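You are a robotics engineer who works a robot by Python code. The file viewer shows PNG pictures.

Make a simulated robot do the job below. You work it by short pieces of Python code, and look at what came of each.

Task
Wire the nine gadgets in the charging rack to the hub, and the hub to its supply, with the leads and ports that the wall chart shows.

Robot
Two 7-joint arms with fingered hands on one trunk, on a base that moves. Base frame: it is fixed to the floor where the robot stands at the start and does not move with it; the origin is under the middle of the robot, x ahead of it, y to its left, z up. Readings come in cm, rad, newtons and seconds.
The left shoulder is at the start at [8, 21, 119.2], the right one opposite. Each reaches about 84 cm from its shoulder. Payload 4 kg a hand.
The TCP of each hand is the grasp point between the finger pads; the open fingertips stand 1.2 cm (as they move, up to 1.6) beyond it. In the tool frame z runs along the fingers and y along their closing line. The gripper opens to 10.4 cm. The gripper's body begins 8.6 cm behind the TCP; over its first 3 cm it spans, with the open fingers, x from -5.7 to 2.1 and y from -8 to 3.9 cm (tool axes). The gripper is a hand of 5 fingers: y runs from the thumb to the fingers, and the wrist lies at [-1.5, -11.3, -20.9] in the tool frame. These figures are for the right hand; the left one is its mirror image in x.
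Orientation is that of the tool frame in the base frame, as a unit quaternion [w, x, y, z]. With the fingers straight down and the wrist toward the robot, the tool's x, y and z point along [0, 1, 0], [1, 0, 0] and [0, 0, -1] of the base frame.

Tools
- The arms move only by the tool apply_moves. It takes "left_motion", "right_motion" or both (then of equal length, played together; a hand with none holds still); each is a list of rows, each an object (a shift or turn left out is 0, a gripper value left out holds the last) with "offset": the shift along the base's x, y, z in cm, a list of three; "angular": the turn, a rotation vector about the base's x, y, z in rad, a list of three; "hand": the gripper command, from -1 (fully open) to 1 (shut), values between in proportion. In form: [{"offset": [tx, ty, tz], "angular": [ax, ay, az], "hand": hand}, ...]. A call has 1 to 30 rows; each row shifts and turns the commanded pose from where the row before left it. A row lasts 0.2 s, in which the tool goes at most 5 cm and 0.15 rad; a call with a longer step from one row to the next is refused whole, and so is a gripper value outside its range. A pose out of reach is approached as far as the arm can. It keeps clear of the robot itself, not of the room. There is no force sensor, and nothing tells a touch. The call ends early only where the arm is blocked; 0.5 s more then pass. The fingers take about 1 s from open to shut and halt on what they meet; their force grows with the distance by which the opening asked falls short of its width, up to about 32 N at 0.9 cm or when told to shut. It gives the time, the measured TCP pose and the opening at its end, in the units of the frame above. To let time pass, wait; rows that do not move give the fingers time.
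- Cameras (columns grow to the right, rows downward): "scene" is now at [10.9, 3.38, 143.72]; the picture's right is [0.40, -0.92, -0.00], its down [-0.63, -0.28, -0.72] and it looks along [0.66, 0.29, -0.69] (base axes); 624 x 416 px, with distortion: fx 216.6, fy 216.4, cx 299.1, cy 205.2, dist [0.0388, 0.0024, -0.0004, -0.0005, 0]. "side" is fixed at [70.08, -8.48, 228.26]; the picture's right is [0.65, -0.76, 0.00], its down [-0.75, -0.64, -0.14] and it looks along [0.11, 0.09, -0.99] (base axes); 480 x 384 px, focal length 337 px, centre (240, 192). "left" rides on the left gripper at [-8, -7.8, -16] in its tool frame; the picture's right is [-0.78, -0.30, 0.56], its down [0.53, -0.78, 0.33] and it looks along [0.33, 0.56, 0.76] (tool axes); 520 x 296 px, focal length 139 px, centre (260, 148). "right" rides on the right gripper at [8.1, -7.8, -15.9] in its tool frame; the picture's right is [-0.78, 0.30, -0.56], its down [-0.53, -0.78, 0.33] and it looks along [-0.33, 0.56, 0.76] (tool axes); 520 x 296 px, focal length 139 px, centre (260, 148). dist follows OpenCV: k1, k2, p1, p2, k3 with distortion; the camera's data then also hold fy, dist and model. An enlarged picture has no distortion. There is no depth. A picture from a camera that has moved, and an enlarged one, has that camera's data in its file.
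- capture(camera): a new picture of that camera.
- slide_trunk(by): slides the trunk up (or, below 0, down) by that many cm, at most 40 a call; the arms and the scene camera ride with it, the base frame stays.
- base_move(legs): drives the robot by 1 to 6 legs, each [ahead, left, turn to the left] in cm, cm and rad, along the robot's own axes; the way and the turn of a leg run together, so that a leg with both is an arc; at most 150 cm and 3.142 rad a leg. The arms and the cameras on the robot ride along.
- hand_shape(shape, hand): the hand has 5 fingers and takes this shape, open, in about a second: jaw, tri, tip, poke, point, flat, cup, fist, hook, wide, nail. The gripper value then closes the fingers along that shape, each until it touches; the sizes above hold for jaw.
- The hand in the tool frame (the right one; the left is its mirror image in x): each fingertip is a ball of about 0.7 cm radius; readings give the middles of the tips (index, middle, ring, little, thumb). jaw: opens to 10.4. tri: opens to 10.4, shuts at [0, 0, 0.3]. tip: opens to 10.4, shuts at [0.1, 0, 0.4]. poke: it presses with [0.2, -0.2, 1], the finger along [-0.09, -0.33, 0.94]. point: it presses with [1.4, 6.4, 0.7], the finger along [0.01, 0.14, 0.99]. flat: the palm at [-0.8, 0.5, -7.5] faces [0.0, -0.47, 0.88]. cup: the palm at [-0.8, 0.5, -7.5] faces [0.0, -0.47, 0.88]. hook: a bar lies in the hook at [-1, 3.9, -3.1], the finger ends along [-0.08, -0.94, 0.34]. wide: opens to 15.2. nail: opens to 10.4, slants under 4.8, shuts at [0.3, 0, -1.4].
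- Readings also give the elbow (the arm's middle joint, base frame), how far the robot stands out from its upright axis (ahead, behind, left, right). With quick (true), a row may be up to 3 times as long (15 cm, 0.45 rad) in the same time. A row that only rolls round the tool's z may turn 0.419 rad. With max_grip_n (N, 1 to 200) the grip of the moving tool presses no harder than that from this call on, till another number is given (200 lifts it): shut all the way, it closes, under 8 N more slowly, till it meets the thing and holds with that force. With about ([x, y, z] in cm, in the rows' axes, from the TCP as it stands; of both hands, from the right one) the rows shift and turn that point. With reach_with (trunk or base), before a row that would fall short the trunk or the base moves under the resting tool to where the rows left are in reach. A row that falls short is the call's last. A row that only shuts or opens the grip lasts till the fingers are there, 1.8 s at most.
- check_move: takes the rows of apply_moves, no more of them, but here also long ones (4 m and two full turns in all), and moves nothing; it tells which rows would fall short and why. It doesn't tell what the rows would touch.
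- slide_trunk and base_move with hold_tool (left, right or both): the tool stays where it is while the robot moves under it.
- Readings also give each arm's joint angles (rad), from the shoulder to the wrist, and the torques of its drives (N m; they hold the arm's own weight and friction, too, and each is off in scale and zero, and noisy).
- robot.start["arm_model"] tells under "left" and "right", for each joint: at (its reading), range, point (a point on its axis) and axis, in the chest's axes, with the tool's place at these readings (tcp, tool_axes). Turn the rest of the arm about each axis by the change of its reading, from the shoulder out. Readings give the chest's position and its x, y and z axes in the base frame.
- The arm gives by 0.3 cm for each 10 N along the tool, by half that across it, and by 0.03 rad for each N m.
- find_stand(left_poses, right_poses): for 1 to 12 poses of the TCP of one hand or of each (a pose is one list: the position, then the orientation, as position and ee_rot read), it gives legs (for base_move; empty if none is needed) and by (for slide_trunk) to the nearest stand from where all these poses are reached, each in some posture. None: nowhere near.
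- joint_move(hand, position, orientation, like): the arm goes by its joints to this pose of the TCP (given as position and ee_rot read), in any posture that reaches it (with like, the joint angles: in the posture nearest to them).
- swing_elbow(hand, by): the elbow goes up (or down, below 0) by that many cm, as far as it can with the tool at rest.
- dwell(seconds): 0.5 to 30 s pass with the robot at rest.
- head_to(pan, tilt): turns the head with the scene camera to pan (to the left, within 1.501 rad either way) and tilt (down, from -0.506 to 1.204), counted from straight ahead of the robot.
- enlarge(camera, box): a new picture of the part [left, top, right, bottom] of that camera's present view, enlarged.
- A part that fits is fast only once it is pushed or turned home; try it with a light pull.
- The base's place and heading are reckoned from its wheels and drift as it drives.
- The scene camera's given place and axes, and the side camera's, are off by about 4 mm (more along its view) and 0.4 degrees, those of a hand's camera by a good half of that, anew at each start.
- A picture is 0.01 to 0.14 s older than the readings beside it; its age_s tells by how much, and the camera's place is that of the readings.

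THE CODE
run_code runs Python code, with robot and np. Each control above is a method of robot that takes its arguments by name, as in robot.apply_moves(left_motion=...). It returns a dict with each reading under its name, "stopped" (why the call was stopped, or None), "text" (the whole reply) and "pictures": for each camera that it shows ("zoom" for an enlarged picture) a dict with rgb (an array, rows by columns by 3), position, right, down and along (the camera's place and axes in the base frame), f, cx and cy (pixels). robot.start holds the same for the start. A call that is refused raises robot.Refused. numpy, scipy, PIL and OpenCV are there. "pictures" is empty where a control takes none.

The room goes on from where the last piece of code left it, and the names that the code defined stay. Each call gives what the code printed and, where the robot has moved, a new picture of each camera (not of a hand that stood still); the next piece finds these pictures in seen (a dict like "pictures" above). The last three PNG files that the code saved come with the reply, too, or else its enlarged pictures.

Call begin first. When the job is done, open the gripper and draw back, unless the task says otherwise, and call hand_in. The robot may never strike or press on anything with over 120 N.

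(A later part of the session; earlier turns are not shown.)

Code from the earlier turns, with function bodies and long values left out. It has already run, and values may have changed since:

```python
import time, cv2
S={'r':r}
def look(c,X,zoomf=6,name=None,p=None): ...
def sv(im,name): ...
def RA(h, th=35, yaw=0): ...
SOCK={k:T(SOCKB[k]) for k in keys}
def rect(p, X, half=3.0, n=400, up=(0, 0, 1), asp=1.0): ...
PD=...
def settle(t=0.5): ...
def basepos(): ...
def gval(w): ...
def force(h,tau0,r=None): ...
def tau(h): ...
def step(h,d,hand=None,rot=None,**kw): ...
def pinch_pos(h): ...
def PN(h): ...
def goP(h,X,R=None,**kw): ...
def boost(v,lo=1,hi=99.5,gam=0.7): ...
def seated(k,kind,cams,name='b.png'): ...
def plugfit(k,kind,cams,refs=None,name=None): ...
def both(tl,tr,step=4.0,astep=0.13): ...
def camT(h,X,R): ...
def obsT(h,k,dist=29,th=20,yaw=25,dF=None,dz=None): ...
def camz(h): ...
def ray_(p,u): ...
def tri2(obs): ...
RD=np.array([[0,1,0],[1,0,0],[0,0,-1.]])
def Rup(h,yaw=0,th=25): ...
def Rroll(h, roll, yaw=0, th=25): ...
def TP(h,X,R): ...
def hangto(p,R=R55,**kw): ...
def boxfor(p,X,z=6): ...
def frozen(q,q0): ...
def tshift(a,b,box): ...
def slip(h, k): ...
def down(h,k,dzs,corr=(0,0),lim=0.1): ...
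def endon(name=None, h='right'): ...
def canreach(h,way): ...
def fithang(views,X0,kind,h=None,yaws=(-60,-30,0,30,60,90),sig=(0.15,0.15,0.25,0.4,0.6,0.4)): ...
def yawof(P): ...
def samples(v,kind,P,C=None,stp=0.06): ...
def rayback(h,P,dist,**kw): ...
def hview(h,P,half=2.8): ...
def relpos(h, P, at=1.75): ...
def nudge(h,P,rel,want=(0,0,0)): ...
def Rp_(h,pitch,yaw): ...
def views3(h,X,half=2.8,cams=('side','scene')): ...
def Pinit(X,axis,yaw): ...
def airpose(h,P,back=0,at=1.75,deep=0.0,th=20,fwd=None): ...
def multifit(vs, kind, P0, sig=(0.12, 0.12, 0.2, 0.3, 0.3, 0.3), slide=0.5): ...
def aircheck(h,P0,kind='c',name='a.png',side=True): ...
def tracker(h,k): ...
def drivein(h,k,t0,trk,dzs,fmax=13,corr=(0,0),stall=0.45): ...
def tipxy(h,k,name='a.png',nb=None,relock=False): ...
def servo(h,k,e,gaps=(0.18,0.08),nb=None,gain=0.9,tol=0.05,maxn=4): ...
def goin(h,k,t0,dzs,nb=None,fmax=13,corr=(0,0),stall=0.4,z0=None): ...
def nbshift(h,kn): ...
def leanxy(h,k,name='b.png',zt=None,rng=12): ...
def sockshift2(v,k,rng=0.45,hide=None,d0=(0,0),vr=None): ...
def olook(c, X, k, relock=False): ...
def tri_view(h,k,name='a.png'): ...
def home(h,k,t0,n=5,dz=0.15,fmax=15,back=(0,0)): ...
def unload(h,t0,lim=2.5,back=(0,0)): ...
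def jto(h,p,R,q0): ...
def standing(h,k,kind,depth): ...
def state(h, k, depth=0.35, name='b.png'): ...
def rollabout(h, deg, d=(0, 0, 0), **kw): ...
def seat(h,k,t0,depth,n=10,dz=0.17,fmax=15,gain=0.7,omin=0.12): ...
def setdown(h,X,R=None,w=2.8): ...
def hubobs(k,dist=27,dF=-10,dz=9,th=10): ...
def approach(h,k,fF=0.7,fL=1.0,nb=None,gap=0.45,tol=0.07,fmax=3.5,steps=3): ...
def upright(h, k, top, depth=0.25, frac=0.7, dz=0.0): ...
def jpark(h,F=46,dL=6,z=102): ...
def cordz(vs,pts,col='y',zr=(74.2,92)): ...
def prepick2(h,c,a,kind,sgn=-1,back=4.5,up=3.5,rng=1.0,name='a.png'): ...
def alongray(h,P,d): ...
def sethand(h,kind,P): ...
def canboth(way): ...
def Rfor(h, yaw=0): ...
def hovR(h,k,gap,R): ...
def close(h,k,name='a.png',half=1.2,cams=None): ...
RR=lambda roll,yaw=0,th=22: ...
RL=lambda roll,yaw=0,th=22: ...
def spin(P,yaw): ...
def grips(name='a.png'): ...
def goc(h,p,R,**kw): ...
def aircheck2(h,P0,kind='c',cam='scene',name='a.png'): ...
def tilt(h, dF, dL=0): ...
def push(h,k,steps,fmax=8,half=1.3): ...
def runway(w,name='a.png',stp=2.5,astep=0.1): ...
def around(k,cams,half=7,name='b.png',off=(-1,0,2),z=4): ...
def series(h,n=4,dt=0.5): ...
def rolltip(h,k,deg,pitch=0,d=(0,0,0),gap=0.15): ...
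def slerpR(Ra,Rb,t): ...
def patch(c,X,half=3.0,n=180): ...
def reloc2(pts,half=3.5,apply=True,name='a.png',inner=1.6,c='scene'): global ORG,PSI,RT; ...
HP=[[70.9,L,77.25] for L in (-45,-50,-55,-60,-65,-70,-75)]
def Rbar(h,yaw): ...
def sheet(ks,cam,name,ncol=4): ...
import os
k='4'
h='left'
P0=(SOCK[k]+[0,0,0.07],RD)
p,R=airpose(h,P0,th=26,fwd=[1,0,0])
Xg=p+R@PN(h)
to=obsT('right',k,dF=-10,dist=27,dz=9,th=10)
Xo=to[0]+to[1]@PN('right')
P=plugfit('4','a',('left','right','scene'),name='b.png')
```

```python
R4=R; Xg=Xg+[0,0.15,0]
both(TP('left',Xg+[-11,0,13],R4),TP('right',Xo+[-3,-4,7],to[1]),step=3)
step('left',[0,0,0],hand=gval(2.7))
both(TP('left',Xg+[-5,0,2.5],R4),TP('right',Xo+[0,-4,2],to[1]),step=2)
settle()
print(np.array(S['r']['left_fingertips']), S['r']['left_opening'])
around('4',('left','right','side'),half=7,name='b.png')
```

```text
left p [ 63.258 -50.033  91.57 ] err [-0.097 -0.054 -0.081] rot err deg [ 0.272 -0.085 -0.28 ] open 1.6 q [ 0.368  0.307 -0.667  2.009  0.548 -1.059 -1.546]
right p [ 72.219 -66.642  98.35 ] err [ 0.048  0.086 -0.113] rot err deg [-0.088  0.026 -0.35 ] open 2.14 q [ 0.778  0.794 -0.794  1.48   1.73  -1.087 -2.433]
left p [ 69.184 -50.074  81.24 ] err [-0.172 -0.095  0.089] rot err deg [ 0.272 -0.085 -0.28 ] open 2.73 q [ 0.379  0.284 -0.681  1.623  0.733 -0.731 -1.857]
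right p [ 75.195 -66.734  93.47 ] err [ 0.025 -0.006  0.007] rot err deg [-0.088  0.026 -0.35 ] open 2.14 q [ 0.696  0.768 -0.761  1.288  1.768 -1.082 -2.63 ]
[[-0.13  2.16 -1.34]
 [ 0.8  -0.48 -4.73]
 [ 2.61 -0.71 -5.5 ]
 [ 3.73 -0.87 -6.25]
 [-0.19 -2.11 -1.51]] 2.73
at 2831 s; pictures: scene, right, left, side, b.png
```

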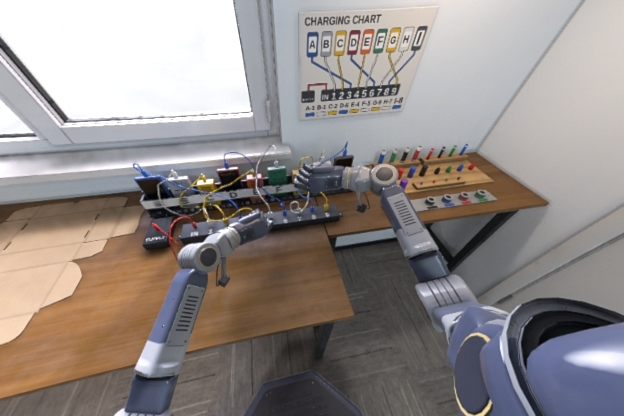

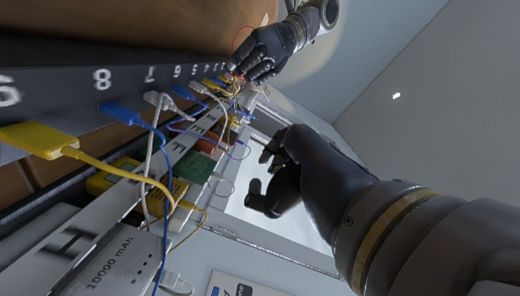

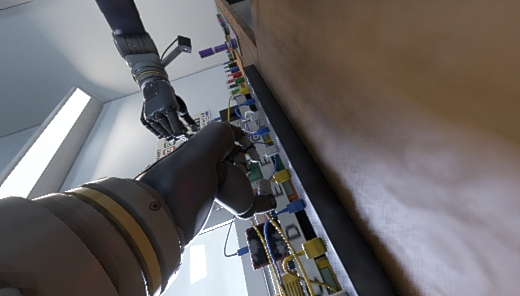

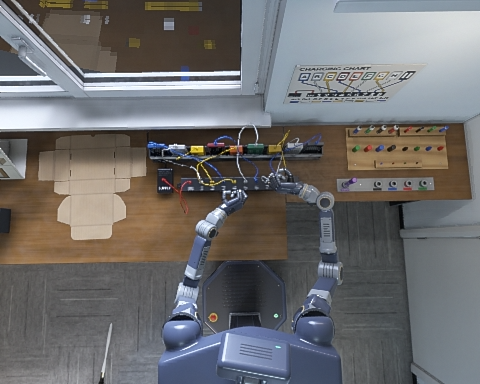

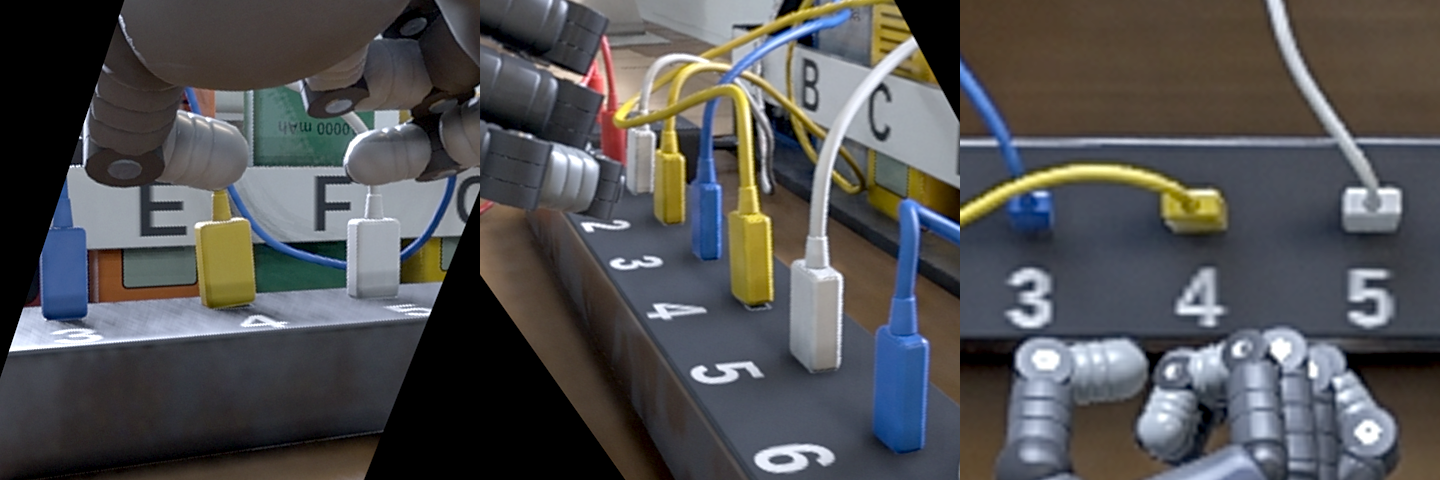

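```python
step('left',[0,0,0],hand=gval(1.15)); settle()
Xb=np.array([72.88,-49.72,80.95])
d=Xb+[-2.3,0,0.15]-pinch_pos('left'); print(d)
step('left',d,n=3); settle(); print(pinch_pos('left'),S['r']['left_opening'])
around('4',('left','right','side'),half=6,name='b.png',off=(-1,0,3))
```

```text
[ 2.808  0.305 -0.566]
[ 70.789 -49.587  81.086] 1.22
at 2834 s; pictures: scene, left, side, b.png
```

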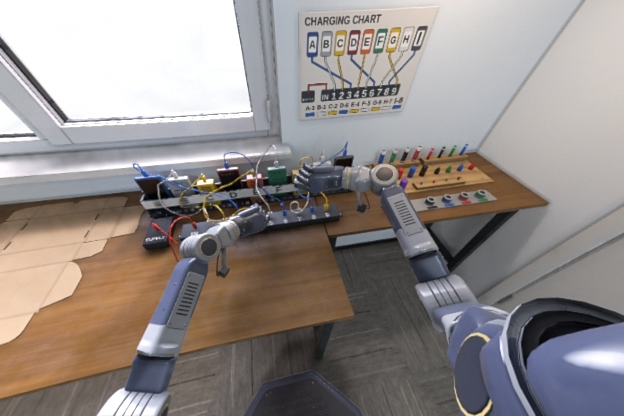

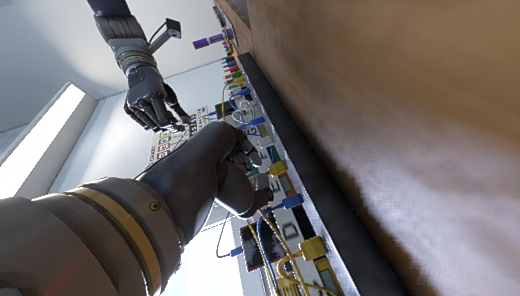

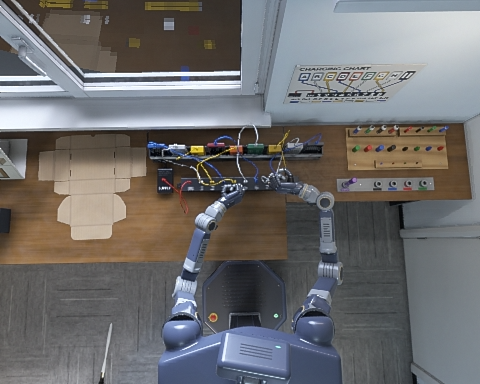

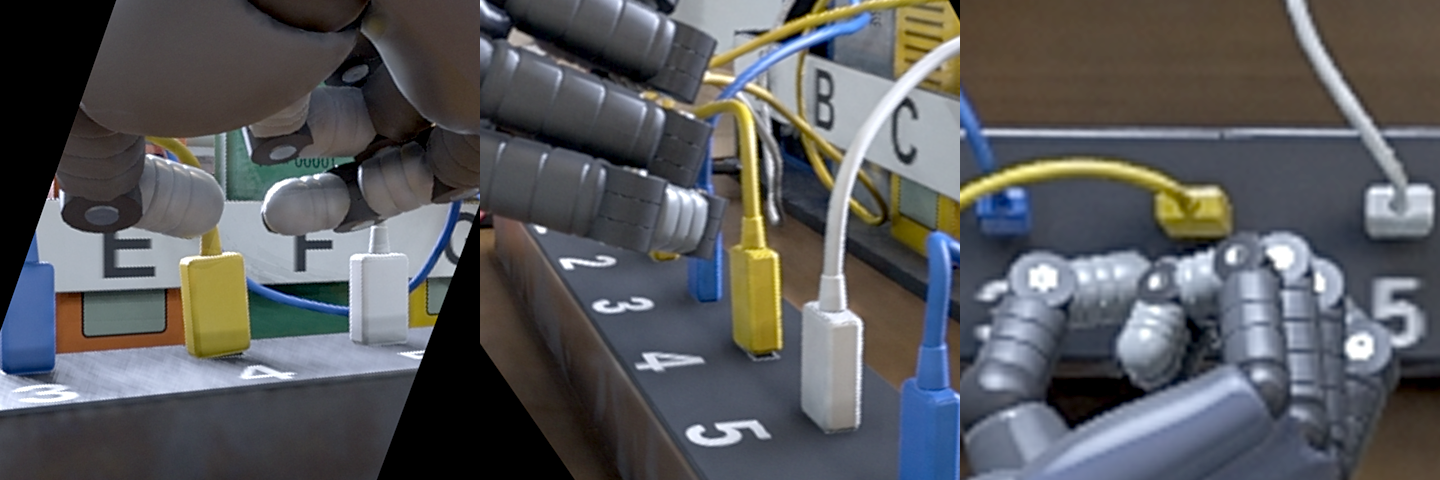

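```python
step('left',[0,-0.2,0],hand=gval(0.85)); settle(); print(pinch_pos('left'),S['r']['left_opening'])
step('left',[0.6,0,-0.05]); t0=tau('left')
for i in range(2):
    step('left',[0.55,0,-0.05]); print(force('left',t0).round(1),pinch_pos('left'),S['r']['left_opening'])
settle()
around('4',('left','right','side'),half=4.5,name='b.png',off=(-0.5,0,2.5),z=6)
```

```text
[ 70.741 -49.856  81.03 ] 0.68
[ 0.4 -0.3  0.3] [ 71.923 -49.792  80.871] 0.68
[-1.7  0.7  0.7] [ 72.447 -49.725  80.882] 0.68
at 2837 s; pictures: scene, left, side, b.png
```

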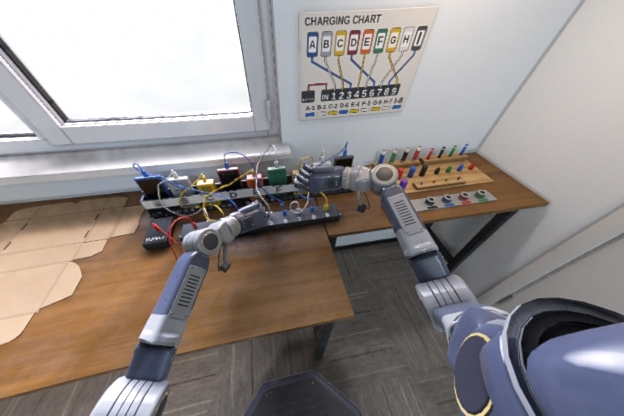

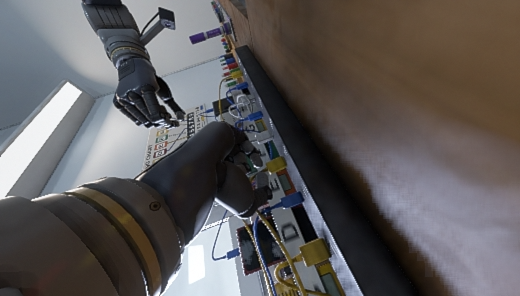

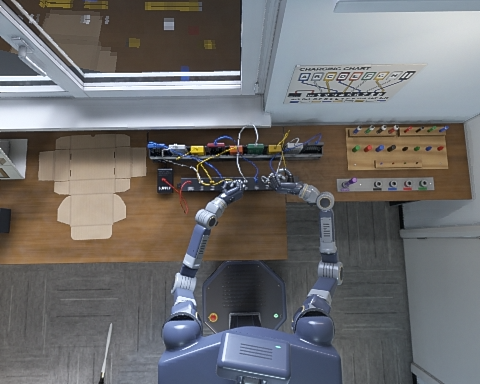

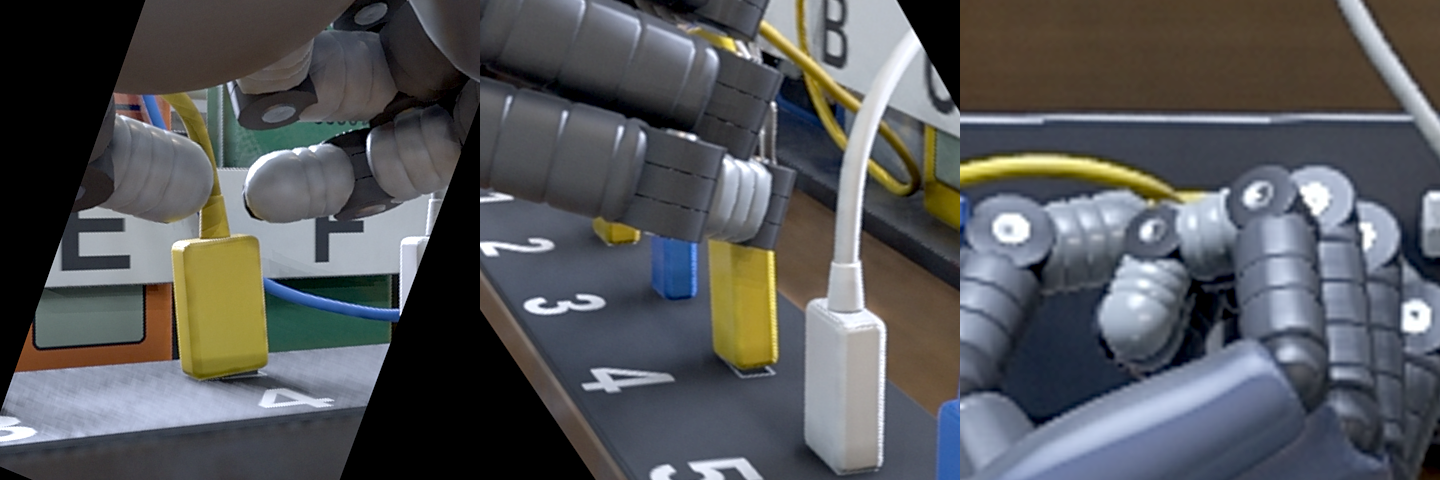

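```python
step('left',[0.47,0.0,0]); print(force('left',t0).round(1),pinch_pos('left'),S['r']['left_opening'])
step('left',[0,0,-0.12]); t0=tau('left')
robot.apply_moves(left_motion=[{'hand':gval(0.85)}],max_grip_n=8)
step('left',[0,0,0],hand=gval(0.0)); settle(); print(force('left',t0).round(1),pinch_pos('left'),S['r']['left_opening'])
around('4',('left','right','side'),half=3.5,name='b.png',off=(0,0,2.2),z=6)
```

```text
[-1.3  0.9  0.5] [ 72.983 -49.771  80.94 ] 0.68
[ 2.9 -2.2 -0. ] [ 72.959 -49.746  80.73 ] 0.02
at 2841 s; pictures: scene, left, side, b.png
```

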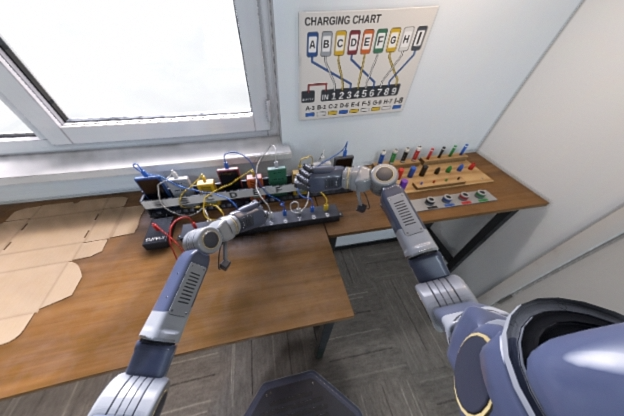

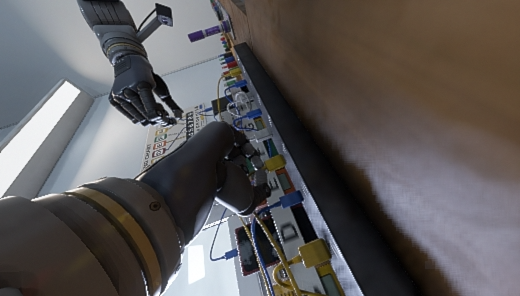

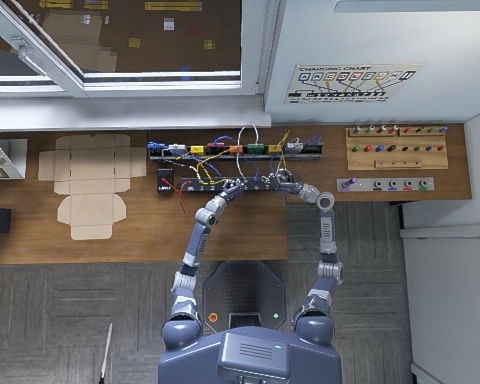

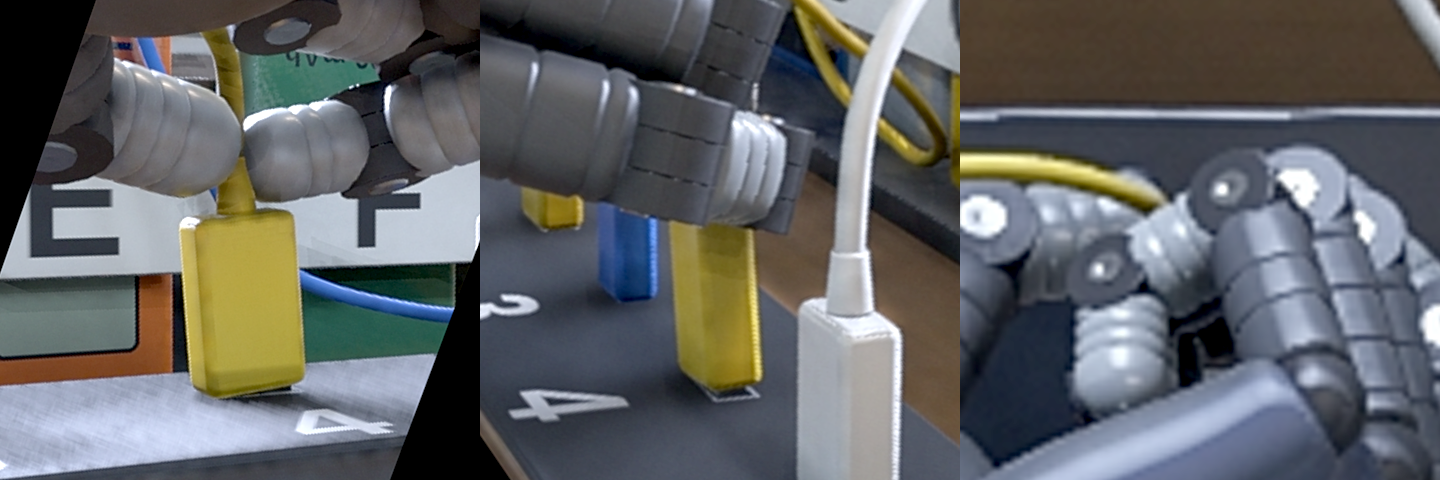

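```python
t0=tau('left'); ims=[]
for d in [[0.03,-0.12,-0.08],[0.03,-0.1,-0.12],[0,-0.05,-0.15],[0,0,-0.15]]:
    step('left',d); f=force('left',t0); print(f.round(1),(pinch_pos('left')-SOCK['4']).round(2),S['r']['left_opening'])
    X=SOCK['4']+[0,0,1.9]
    ims.append(np.vstack([boost(rect(look(c,X,6),X,2.6,340))['rgb'] for c in ('left','right')]))
    if f[2]>9: break
sv(np.hstack(ims),'a.png')
```

```text
[-0.4  0.5  1.1] [-0.08  0.19  3.55] 0.03
[-1.4  1.2  3.5] [-0.02  0.03  3.5 ] 0.05
[ 1.5 -0.8  4.6] [-0.12 -0.12  3.38] 0.06
[-1.2  0.2  7.7] [-0.13 -0.15  3.34] 0.08
at 2843 s; pictures: scene, side, a.png
```

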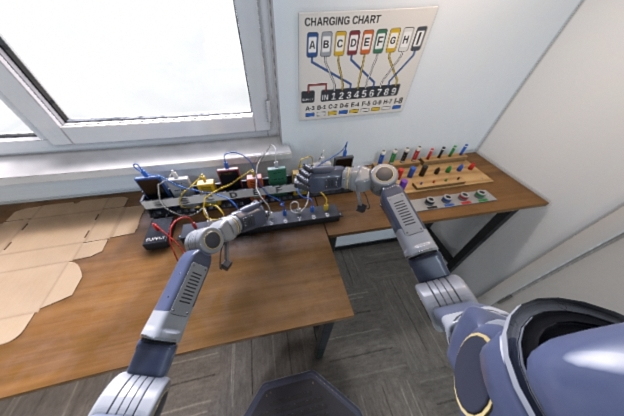

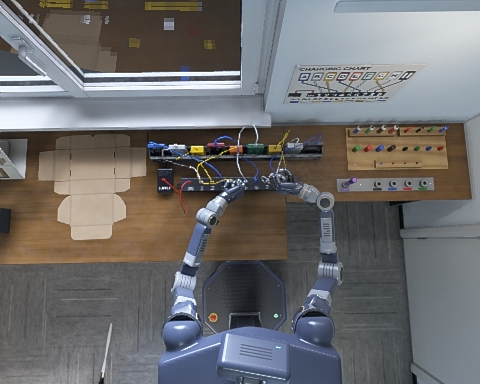

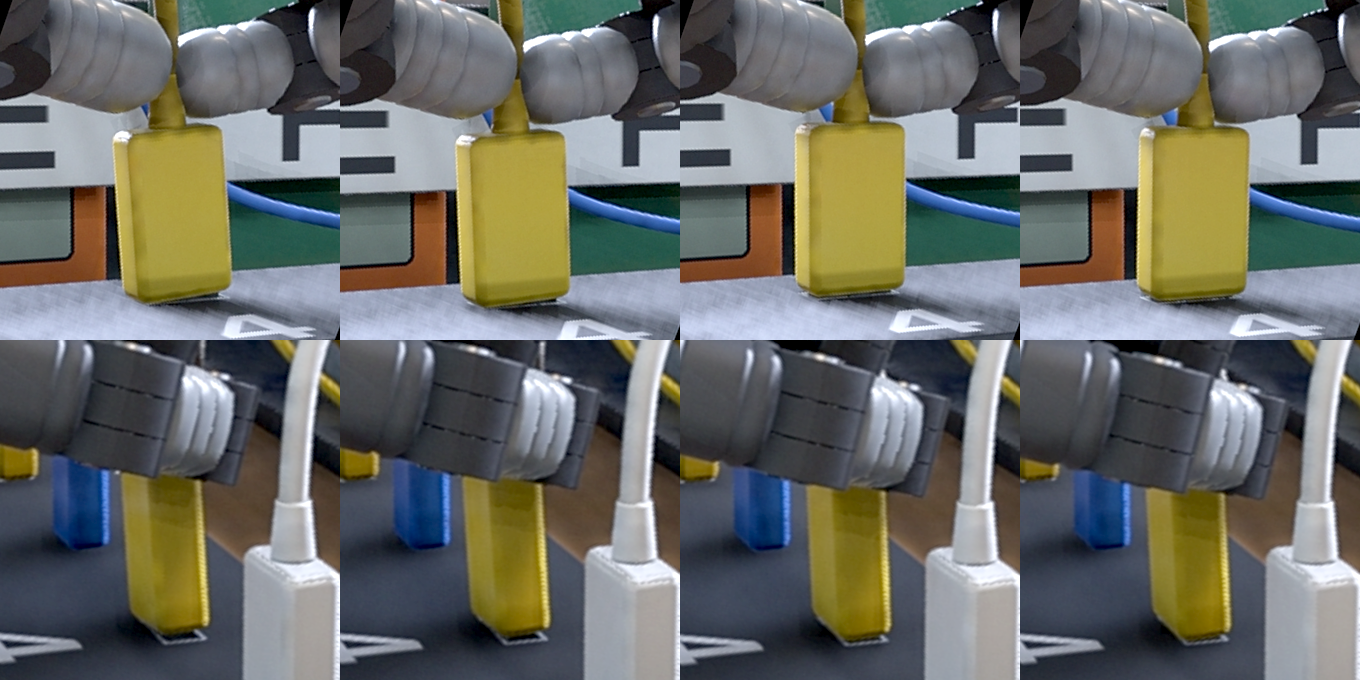

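```python
ims=[]
for d in [[0.15,0.04,0.0],[0.15,0.03,-0.04],[0.1,0,-0.1],[0.03,0,-0.12]]:
    step('left',d); f=force('left',t0); print(f.round(1),(pinch_pos('left')-SOCK['4']).round(2),S['r']['left_opening'])
    X=SOCK['4']+[0,0,1.9]
    ims.append(np.vstack([boost(rect(look(c,X,6),X,2.6,340))['rgb'] for c in ('left','right')]))
    if f[2]>14: break
sv(np.hstack(ims),'a.png')
```

```text
[-2.2  0.7  8.5] [-0.01 -0.13  3.39] 0.09
[-1.5  0.1  8.1] [ 0.15 -0.1   3.39] 0.09
[-2.2  0.5  8.9] [ 0.22 -0.02  3.41] 0.13
[-0.1 -1.2 10.5] [ 0.23 -0.01  3.38] 0.13
at 2844 s; pictures: scene, left, side, a.png
```

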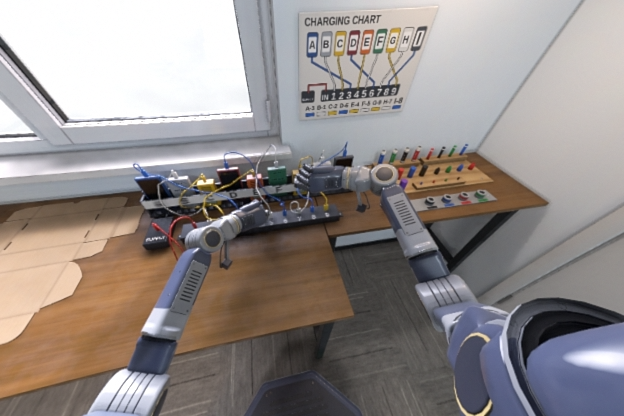

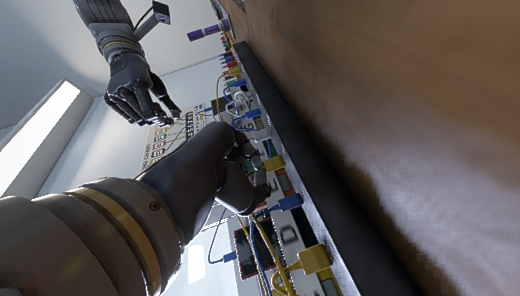

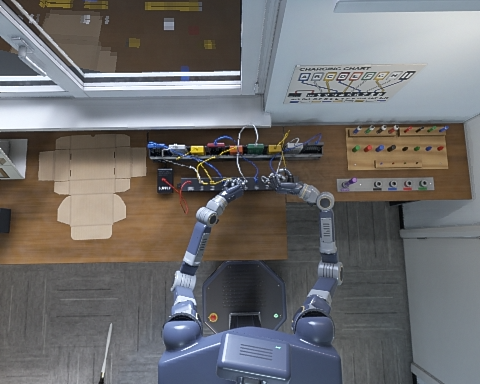

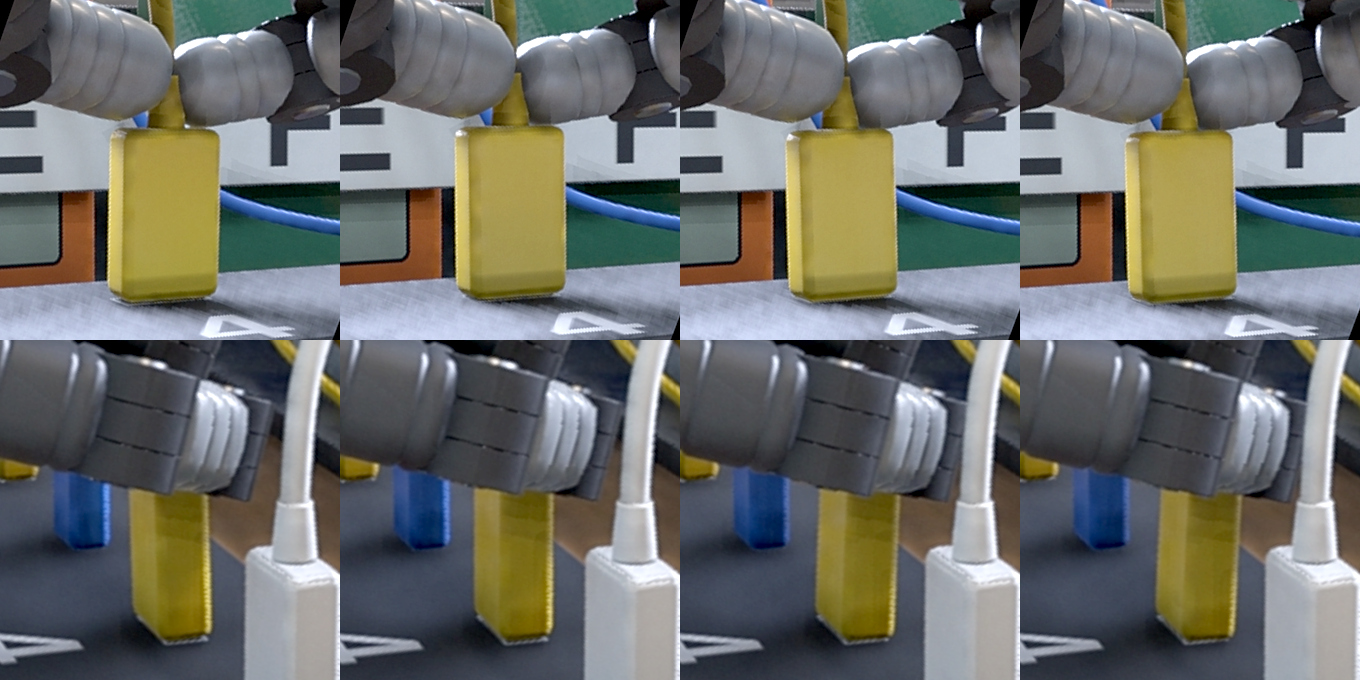

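```python
ims=[]
for d in [[-0.04,-0.03,-0.12],[0,-0.02,-0.12],[0,0,-0.12],[0,0,-0.12]]:
    step('left',d); f=force('left',t0); print(f.round(1),(pinch_pos('left')-SOCK['4']).round(2),S['r']['left_opening'])
    X=SOCK['4']+[0,0,1.9]
    ims.append(np.vstack([boost(rect(look(c,X,6),X,2.6,340))['rgb'] for c in ('left','right')]))
    if f[2]>15: break
sv(np.hstack(ims),'a.png')
```

```text
[ 0.3 -1.6 11.7] [ 0.09 -0.06  3.25] 0.15
[-0.8 -1.1 12.6] [ 0.08 -0.05  3.22] 0.15
[-0.4 -0.6 13.8] [ 0.25 -0.17  3.22] 0.17
[-0.  -1.7 15.6] [ 0.26 -0.14  3.18] 0.18
at 2846 s; pictures: scene, side, a.png
```

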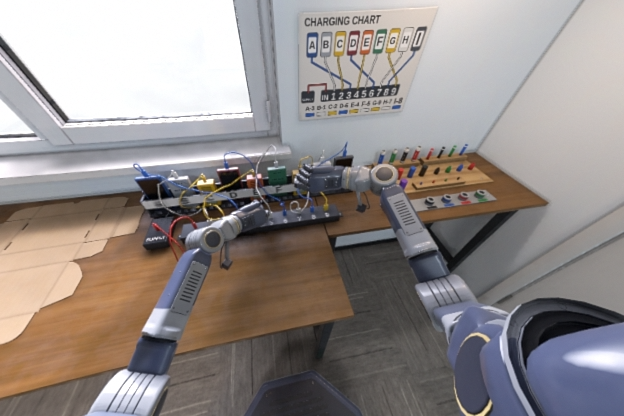

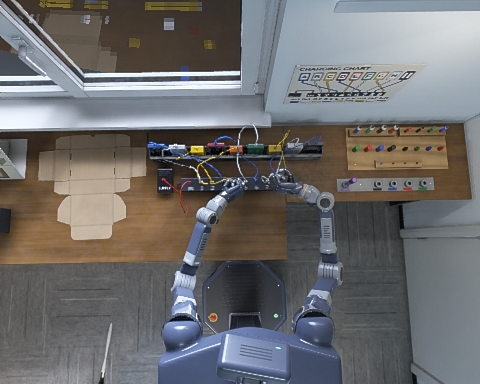

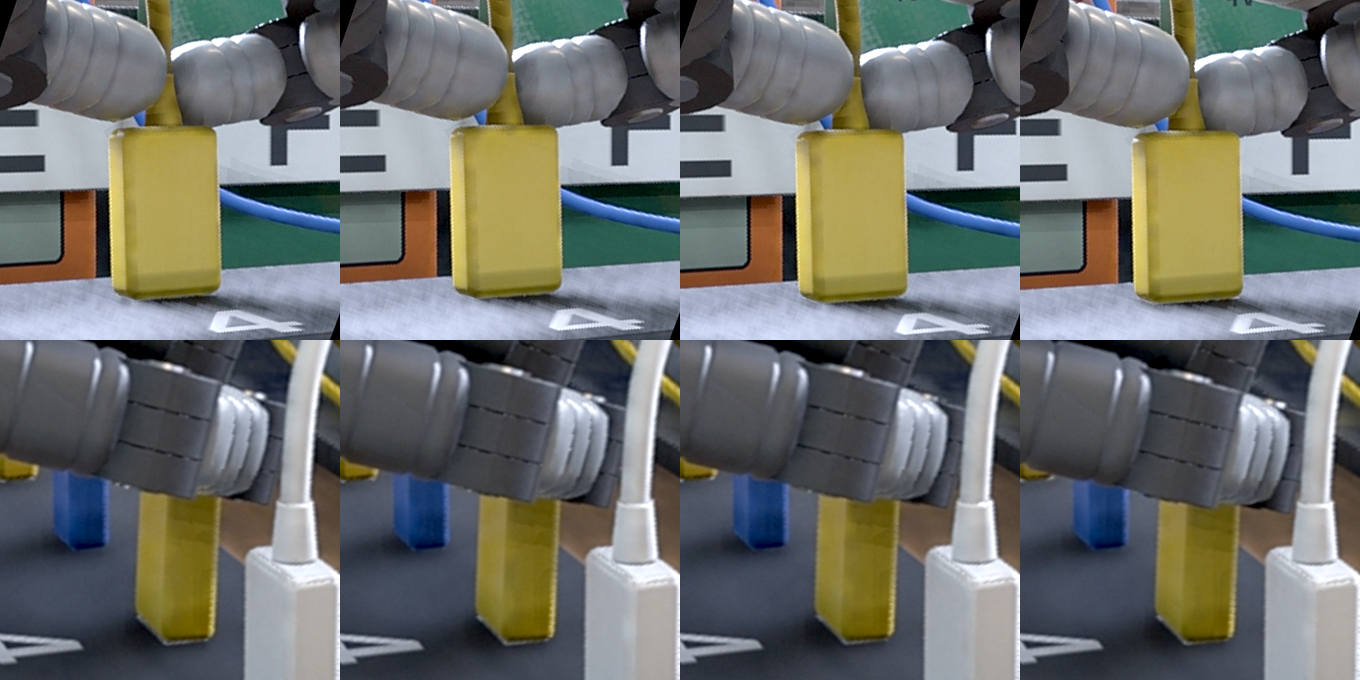

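```python
for i in range(8):
    f=force('left',t0); print(f.round(1),(pinch_pos('left')-SOCK['4']).round(2),S['r']['left_opening'])
    if f[2]<4: break
    step('left',[-0.01,0.0,0.17])
step('left',[0,0,0],hand=gval(0.95)); settle(); print(force('left',t0).round(1),(pinch_pos('left')-SOCK['4']).round(2),S['r']['left_opening'])
step('left',[-0.3,0,0.2],n=2)
step('left',[-2.5,0,0.2],n=4); settle(); print(force('left',t0).round(1))
seated('4','a',('left','right','side'),'a.png')
around('4',('left','right','side'),half=7,name='b.png')
```

```text
[-0.  -1.7 15.6] [ 0.26 -0.14  3.18] 0.18
[ 0.5 -2.4 13.1] [ 0.26 -0.13  3.2 ] 0.19
[-0.2 -1.4 11. ] [ 0.26 -0.    3.28] 0.18
[-3.9  0.9  8.5] [0.28 0.01 3.31] 0.18
[-0.  -1.2  6. ] [0.26 0.01 3.33] 0.17
[ 1.3 -1.3  3.8] [ 0.13 -0.1   3.42] 0.16
[-1.8  0.7  0.2] [ 0.3  -0.08  3.21] 1.11
[-0.1  0.3 -0.4]
at 2852 s; pictures: scene, left, side, a.png, b.png
```

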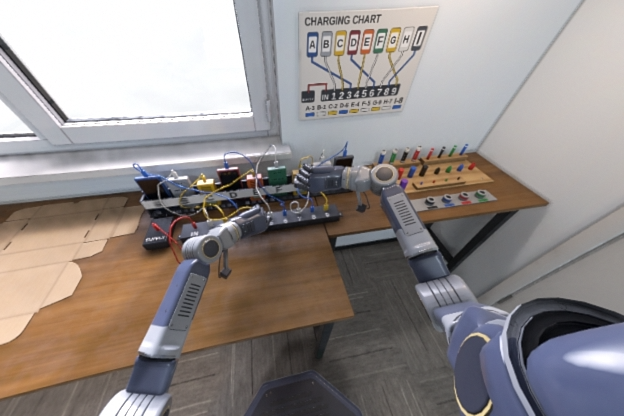

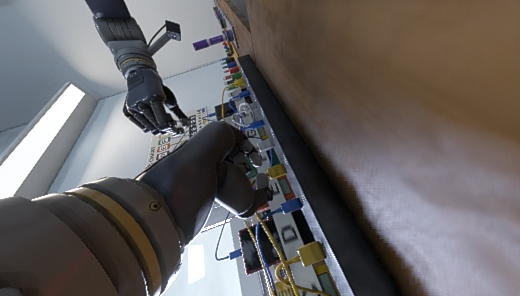

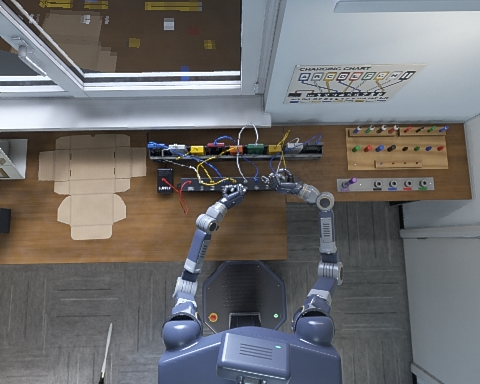

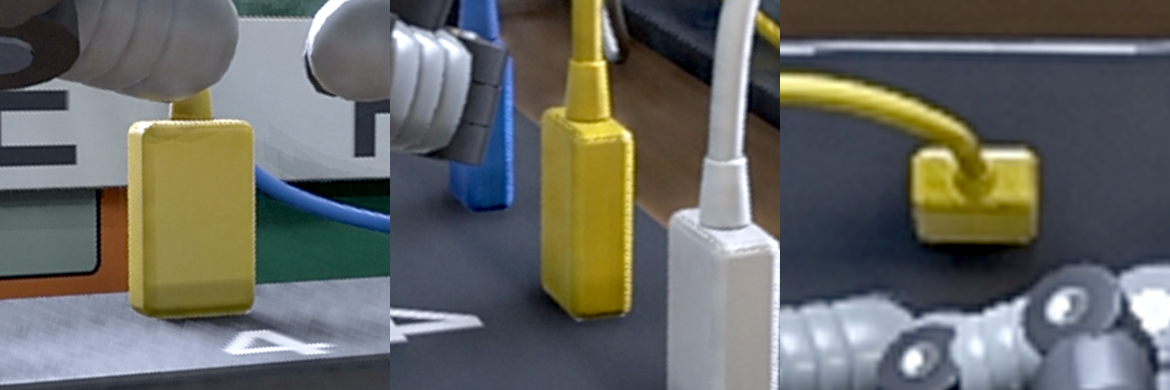

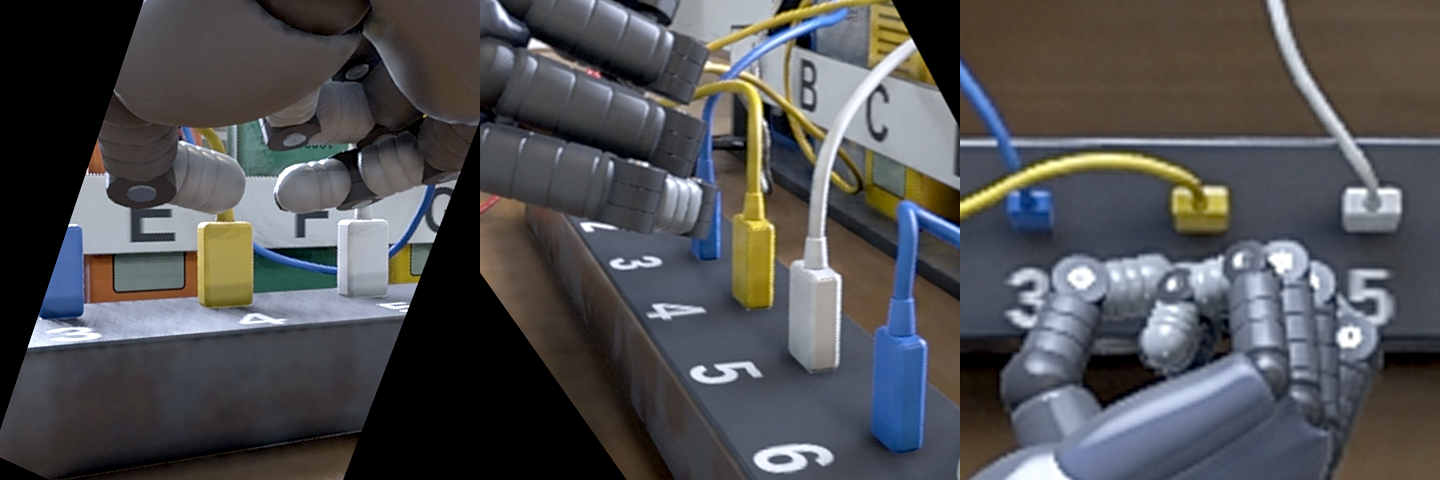

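```python
step('left',[-4,0,1.5],n=3); settle()
from PIL import ImageDraw
def sheet2(items,name,ncol=4,n=330,half=2.0):
    ims=[]
    for k,c in items:
        X=SOCK[k]+[0,0,1.25]
        try: im=boost(rect(look(c,X,6),X,half,n,asp=1.0))['rgb'].copy()
        except Exception as e: print(k,c,repr(e)); im=np.zeros((n,n,3),np.uint8)
        im=cv2.resize(im,(n,n)); cv2.putText(im,k+' '+c[0],(4,18),0,0.6,(255,0,255),2); ims.append(im)
    while len(ims)%ncol: ims.append(np.zeros((n,n,3),np.uint8))
    sv(np.vstack([np.hstack(ims[i:i+ncol]) for i in range(0,len(ims),ncol)]),name)
sheet2([(k,'left') for k in ['IN','1','2','3','4','5','6','7']]+[(k,'right') for k in ['IN','1','2','3']],'a.png')
sheet2([(k,'right') for k in ['4','5','6','7','8','9','C','D','E','F','G','H']],'b.png')
```

```text
IN left IndexError('index -1 is out of bounds for axis 0 with size 0')
at 2854 s; pictures: scene, left, side, a.png, b.png
```

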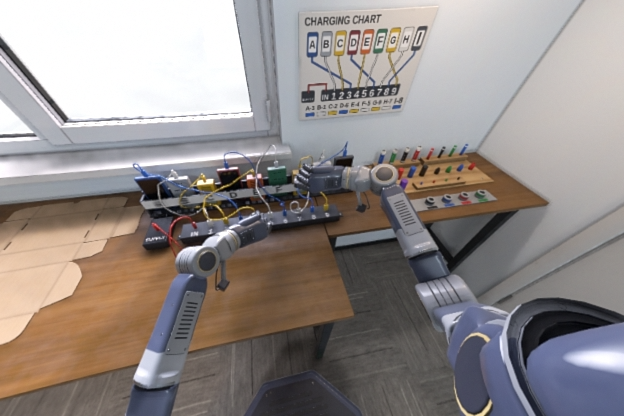

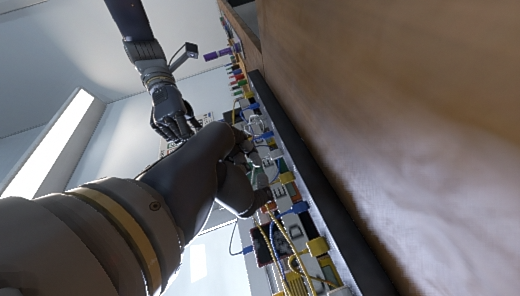

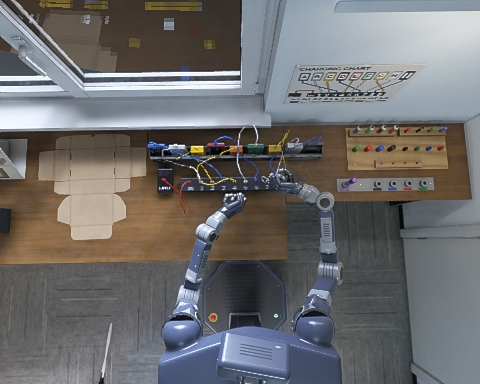

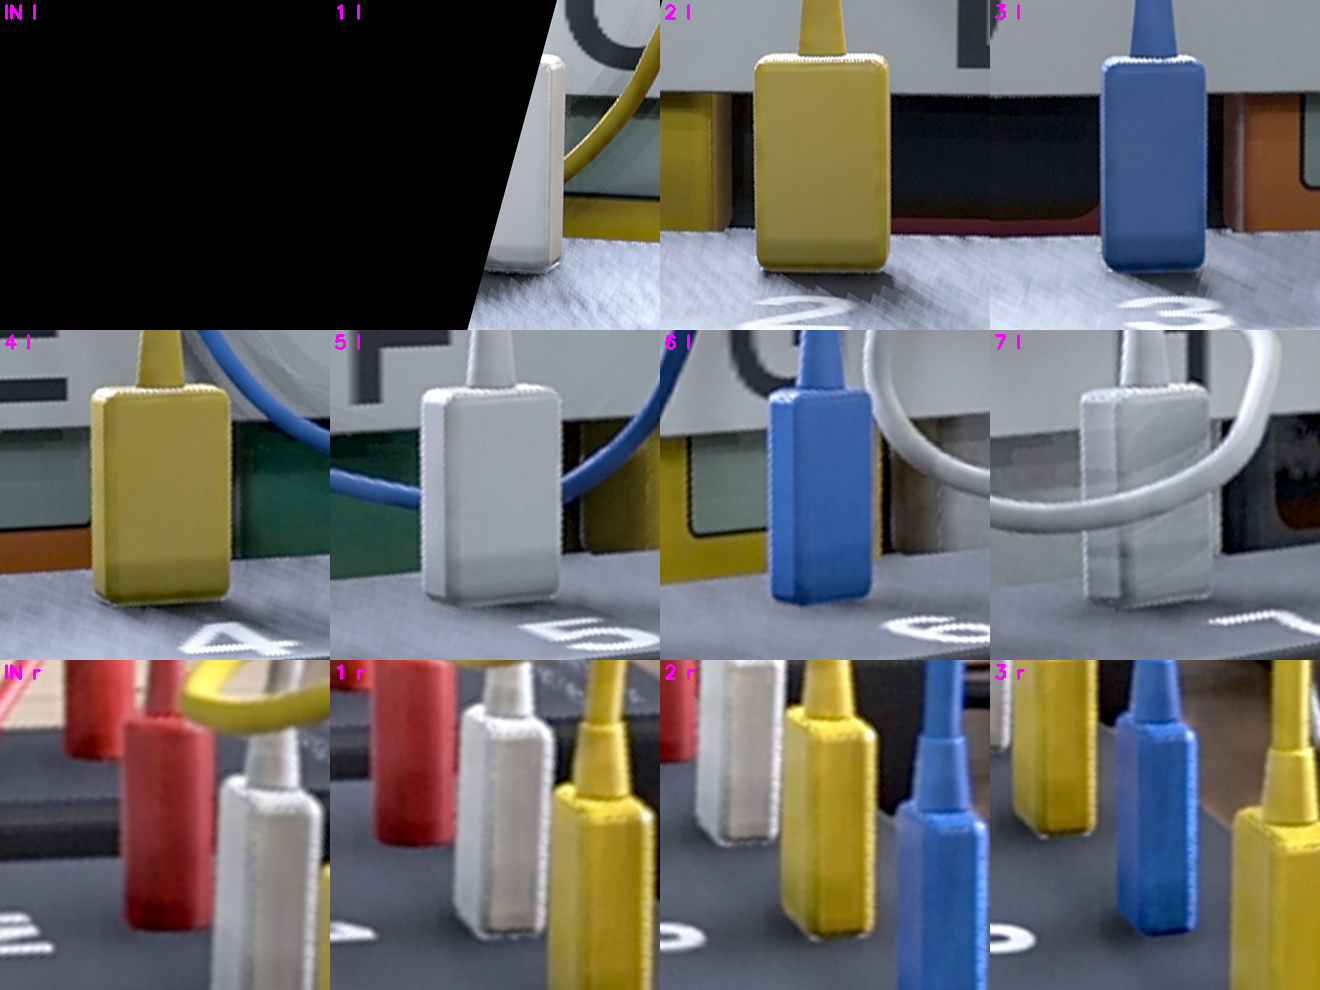

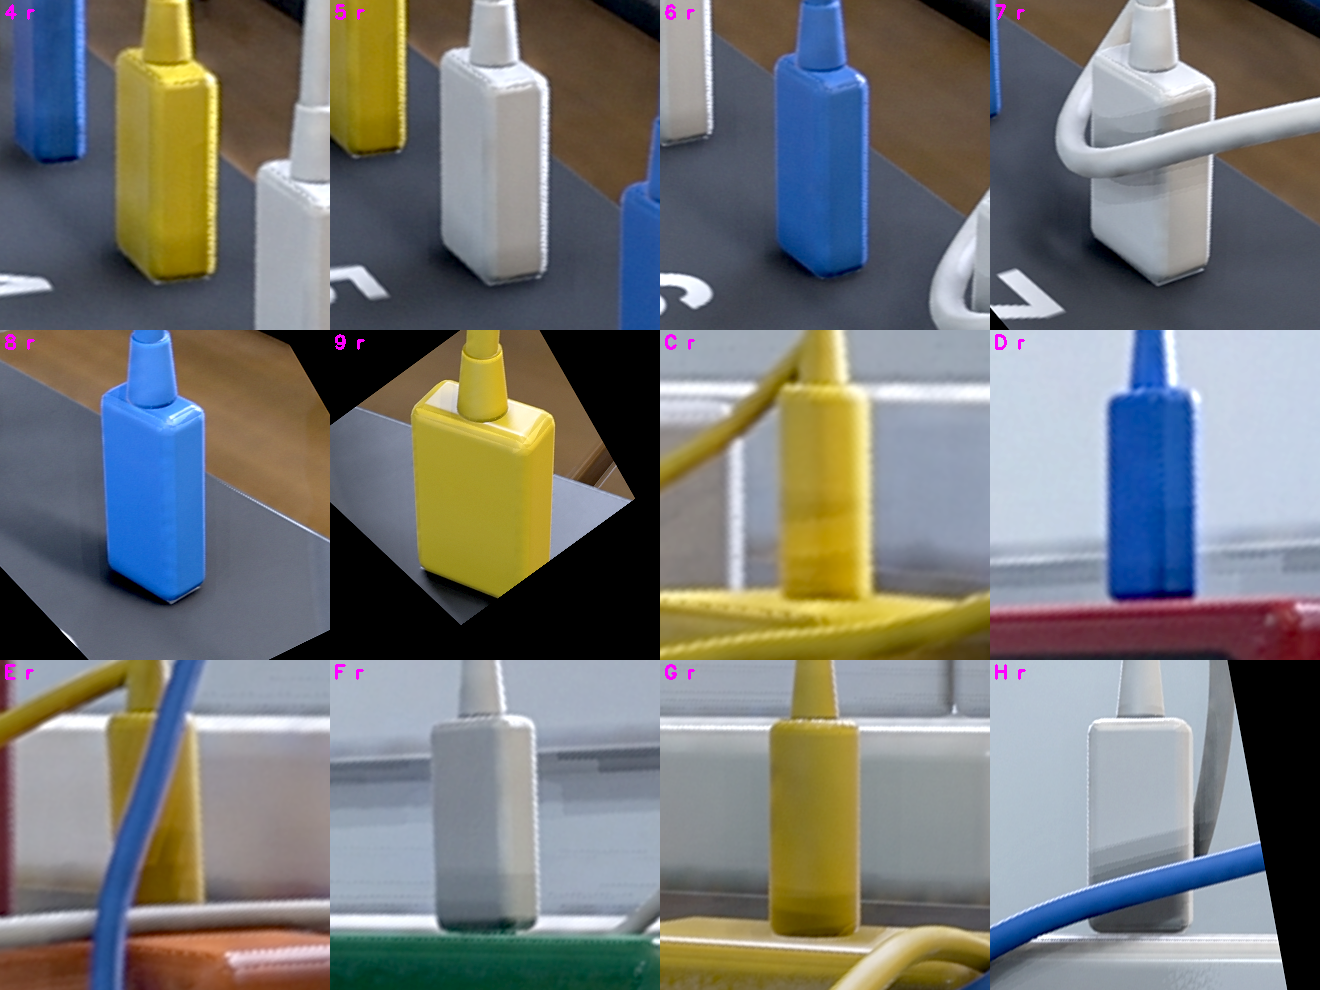

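```python
Ru=RA('left',-12)
t1=camT('left',[61,-50,90.3],Ru); X1=t1[0]+Ru@PN('left'); print(t1[0],X1)
tr_=TP('right',[66,-80,100],to[1])
print(canboth([(([58,-50,92],RA('left',20)),([68,-78,99],to[1])),((X1+[-10,0,2],Ru),([64,-82,102],to[1])),((X1,Ru),([64,-82,102],to[1]))]))
```

```text
[ 74.987 -57.8   101.452] [ 73.614 -57.8   100.935]
(True, 'every row is in reach\nleft fingertips at the last pose, as now bent (base frame): [[93.0, 7.9, 101.0], [89.3, 6.6, 101.4], [88.4, 6.1, 102.9], [87.6, 5.6, 103.8], [91.1, 9.7, 101.1]]\nright fingertips ')
at 2854 s; pictures: scene, side
```

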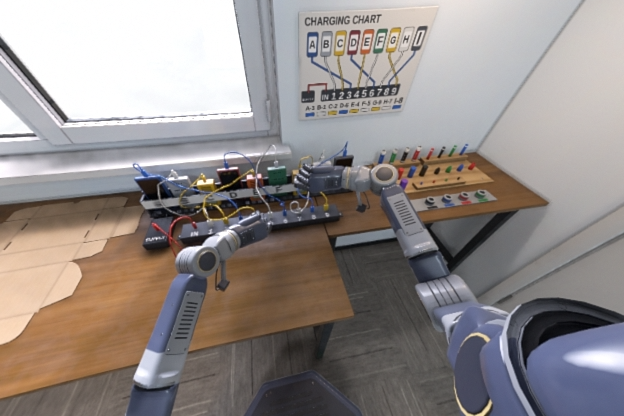

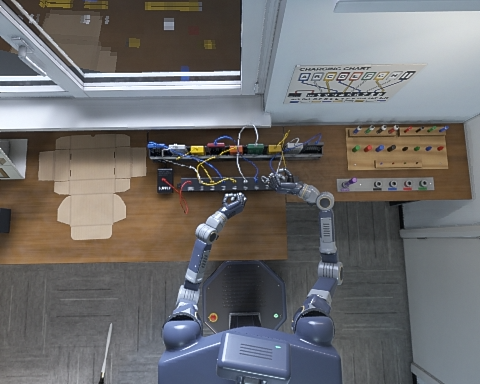

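```python
both(TP('left',[60,-50,92],RA('left',20)),TP('right',[68,-76,100],to[1]),step=3)
both(TP('left',X1+[-10,0,2],Ru),TP('right',[64,-82,103],to[1]),step=3)
goP('left',X1,Ru,step=2.5); settle()
sheet2([(k,'left') for k in ['D','E','F','G','H','I']]+[(k,'right') for k in ['E','F']],'a.png',n=380)
```

```text
left p [ 61.238 -49.774  91.95 ] err [-0.2    0.226  0.239] rot err deg [-0.036  0.051 -0.319] open 1.11 q [ 0.393  0.141 -0.663  2.093  0.534 -0.967 -1.71 ]
right p [ 69.378 -75.597  99.87 ] err [ 0.049 -0.216 -0.095] rot err deg [-0.073  0.113 -0.308] open 2.14 q [ 0.963  0.822 -0.733  1.468  1.843 -1.302 -2.477]
left p [ 64.933 -57.806 103.57 ] err [-0.055 -0.006  0.118] rot err deg [ 0.308 -0.17  -0.43 ] open 1.11 q [ 0.138  0.333 -0.726  1.932  0.18  -0.433 -1.634]
right p [ 65.512 -81.38  103.07 ] err [0.183 0.    0.105] rot err deg [-0.073  0.113 -0.308] open 2.14 q [ 1.1    0.871 -0.672  1.491  1.93  -1.457 -2.431]
left p [ 74.768 -57.905 101.67 ] err [-0.219 -0.105  0.218] rot err deg [ 0.308 -0.17  -0.43 ] open 1.11 q [ 0.182  0.604 -0.785  1.553  0.377 -0.232 -1.635]
at 2860 s; pictures: scene, right, left, side, a.png
```

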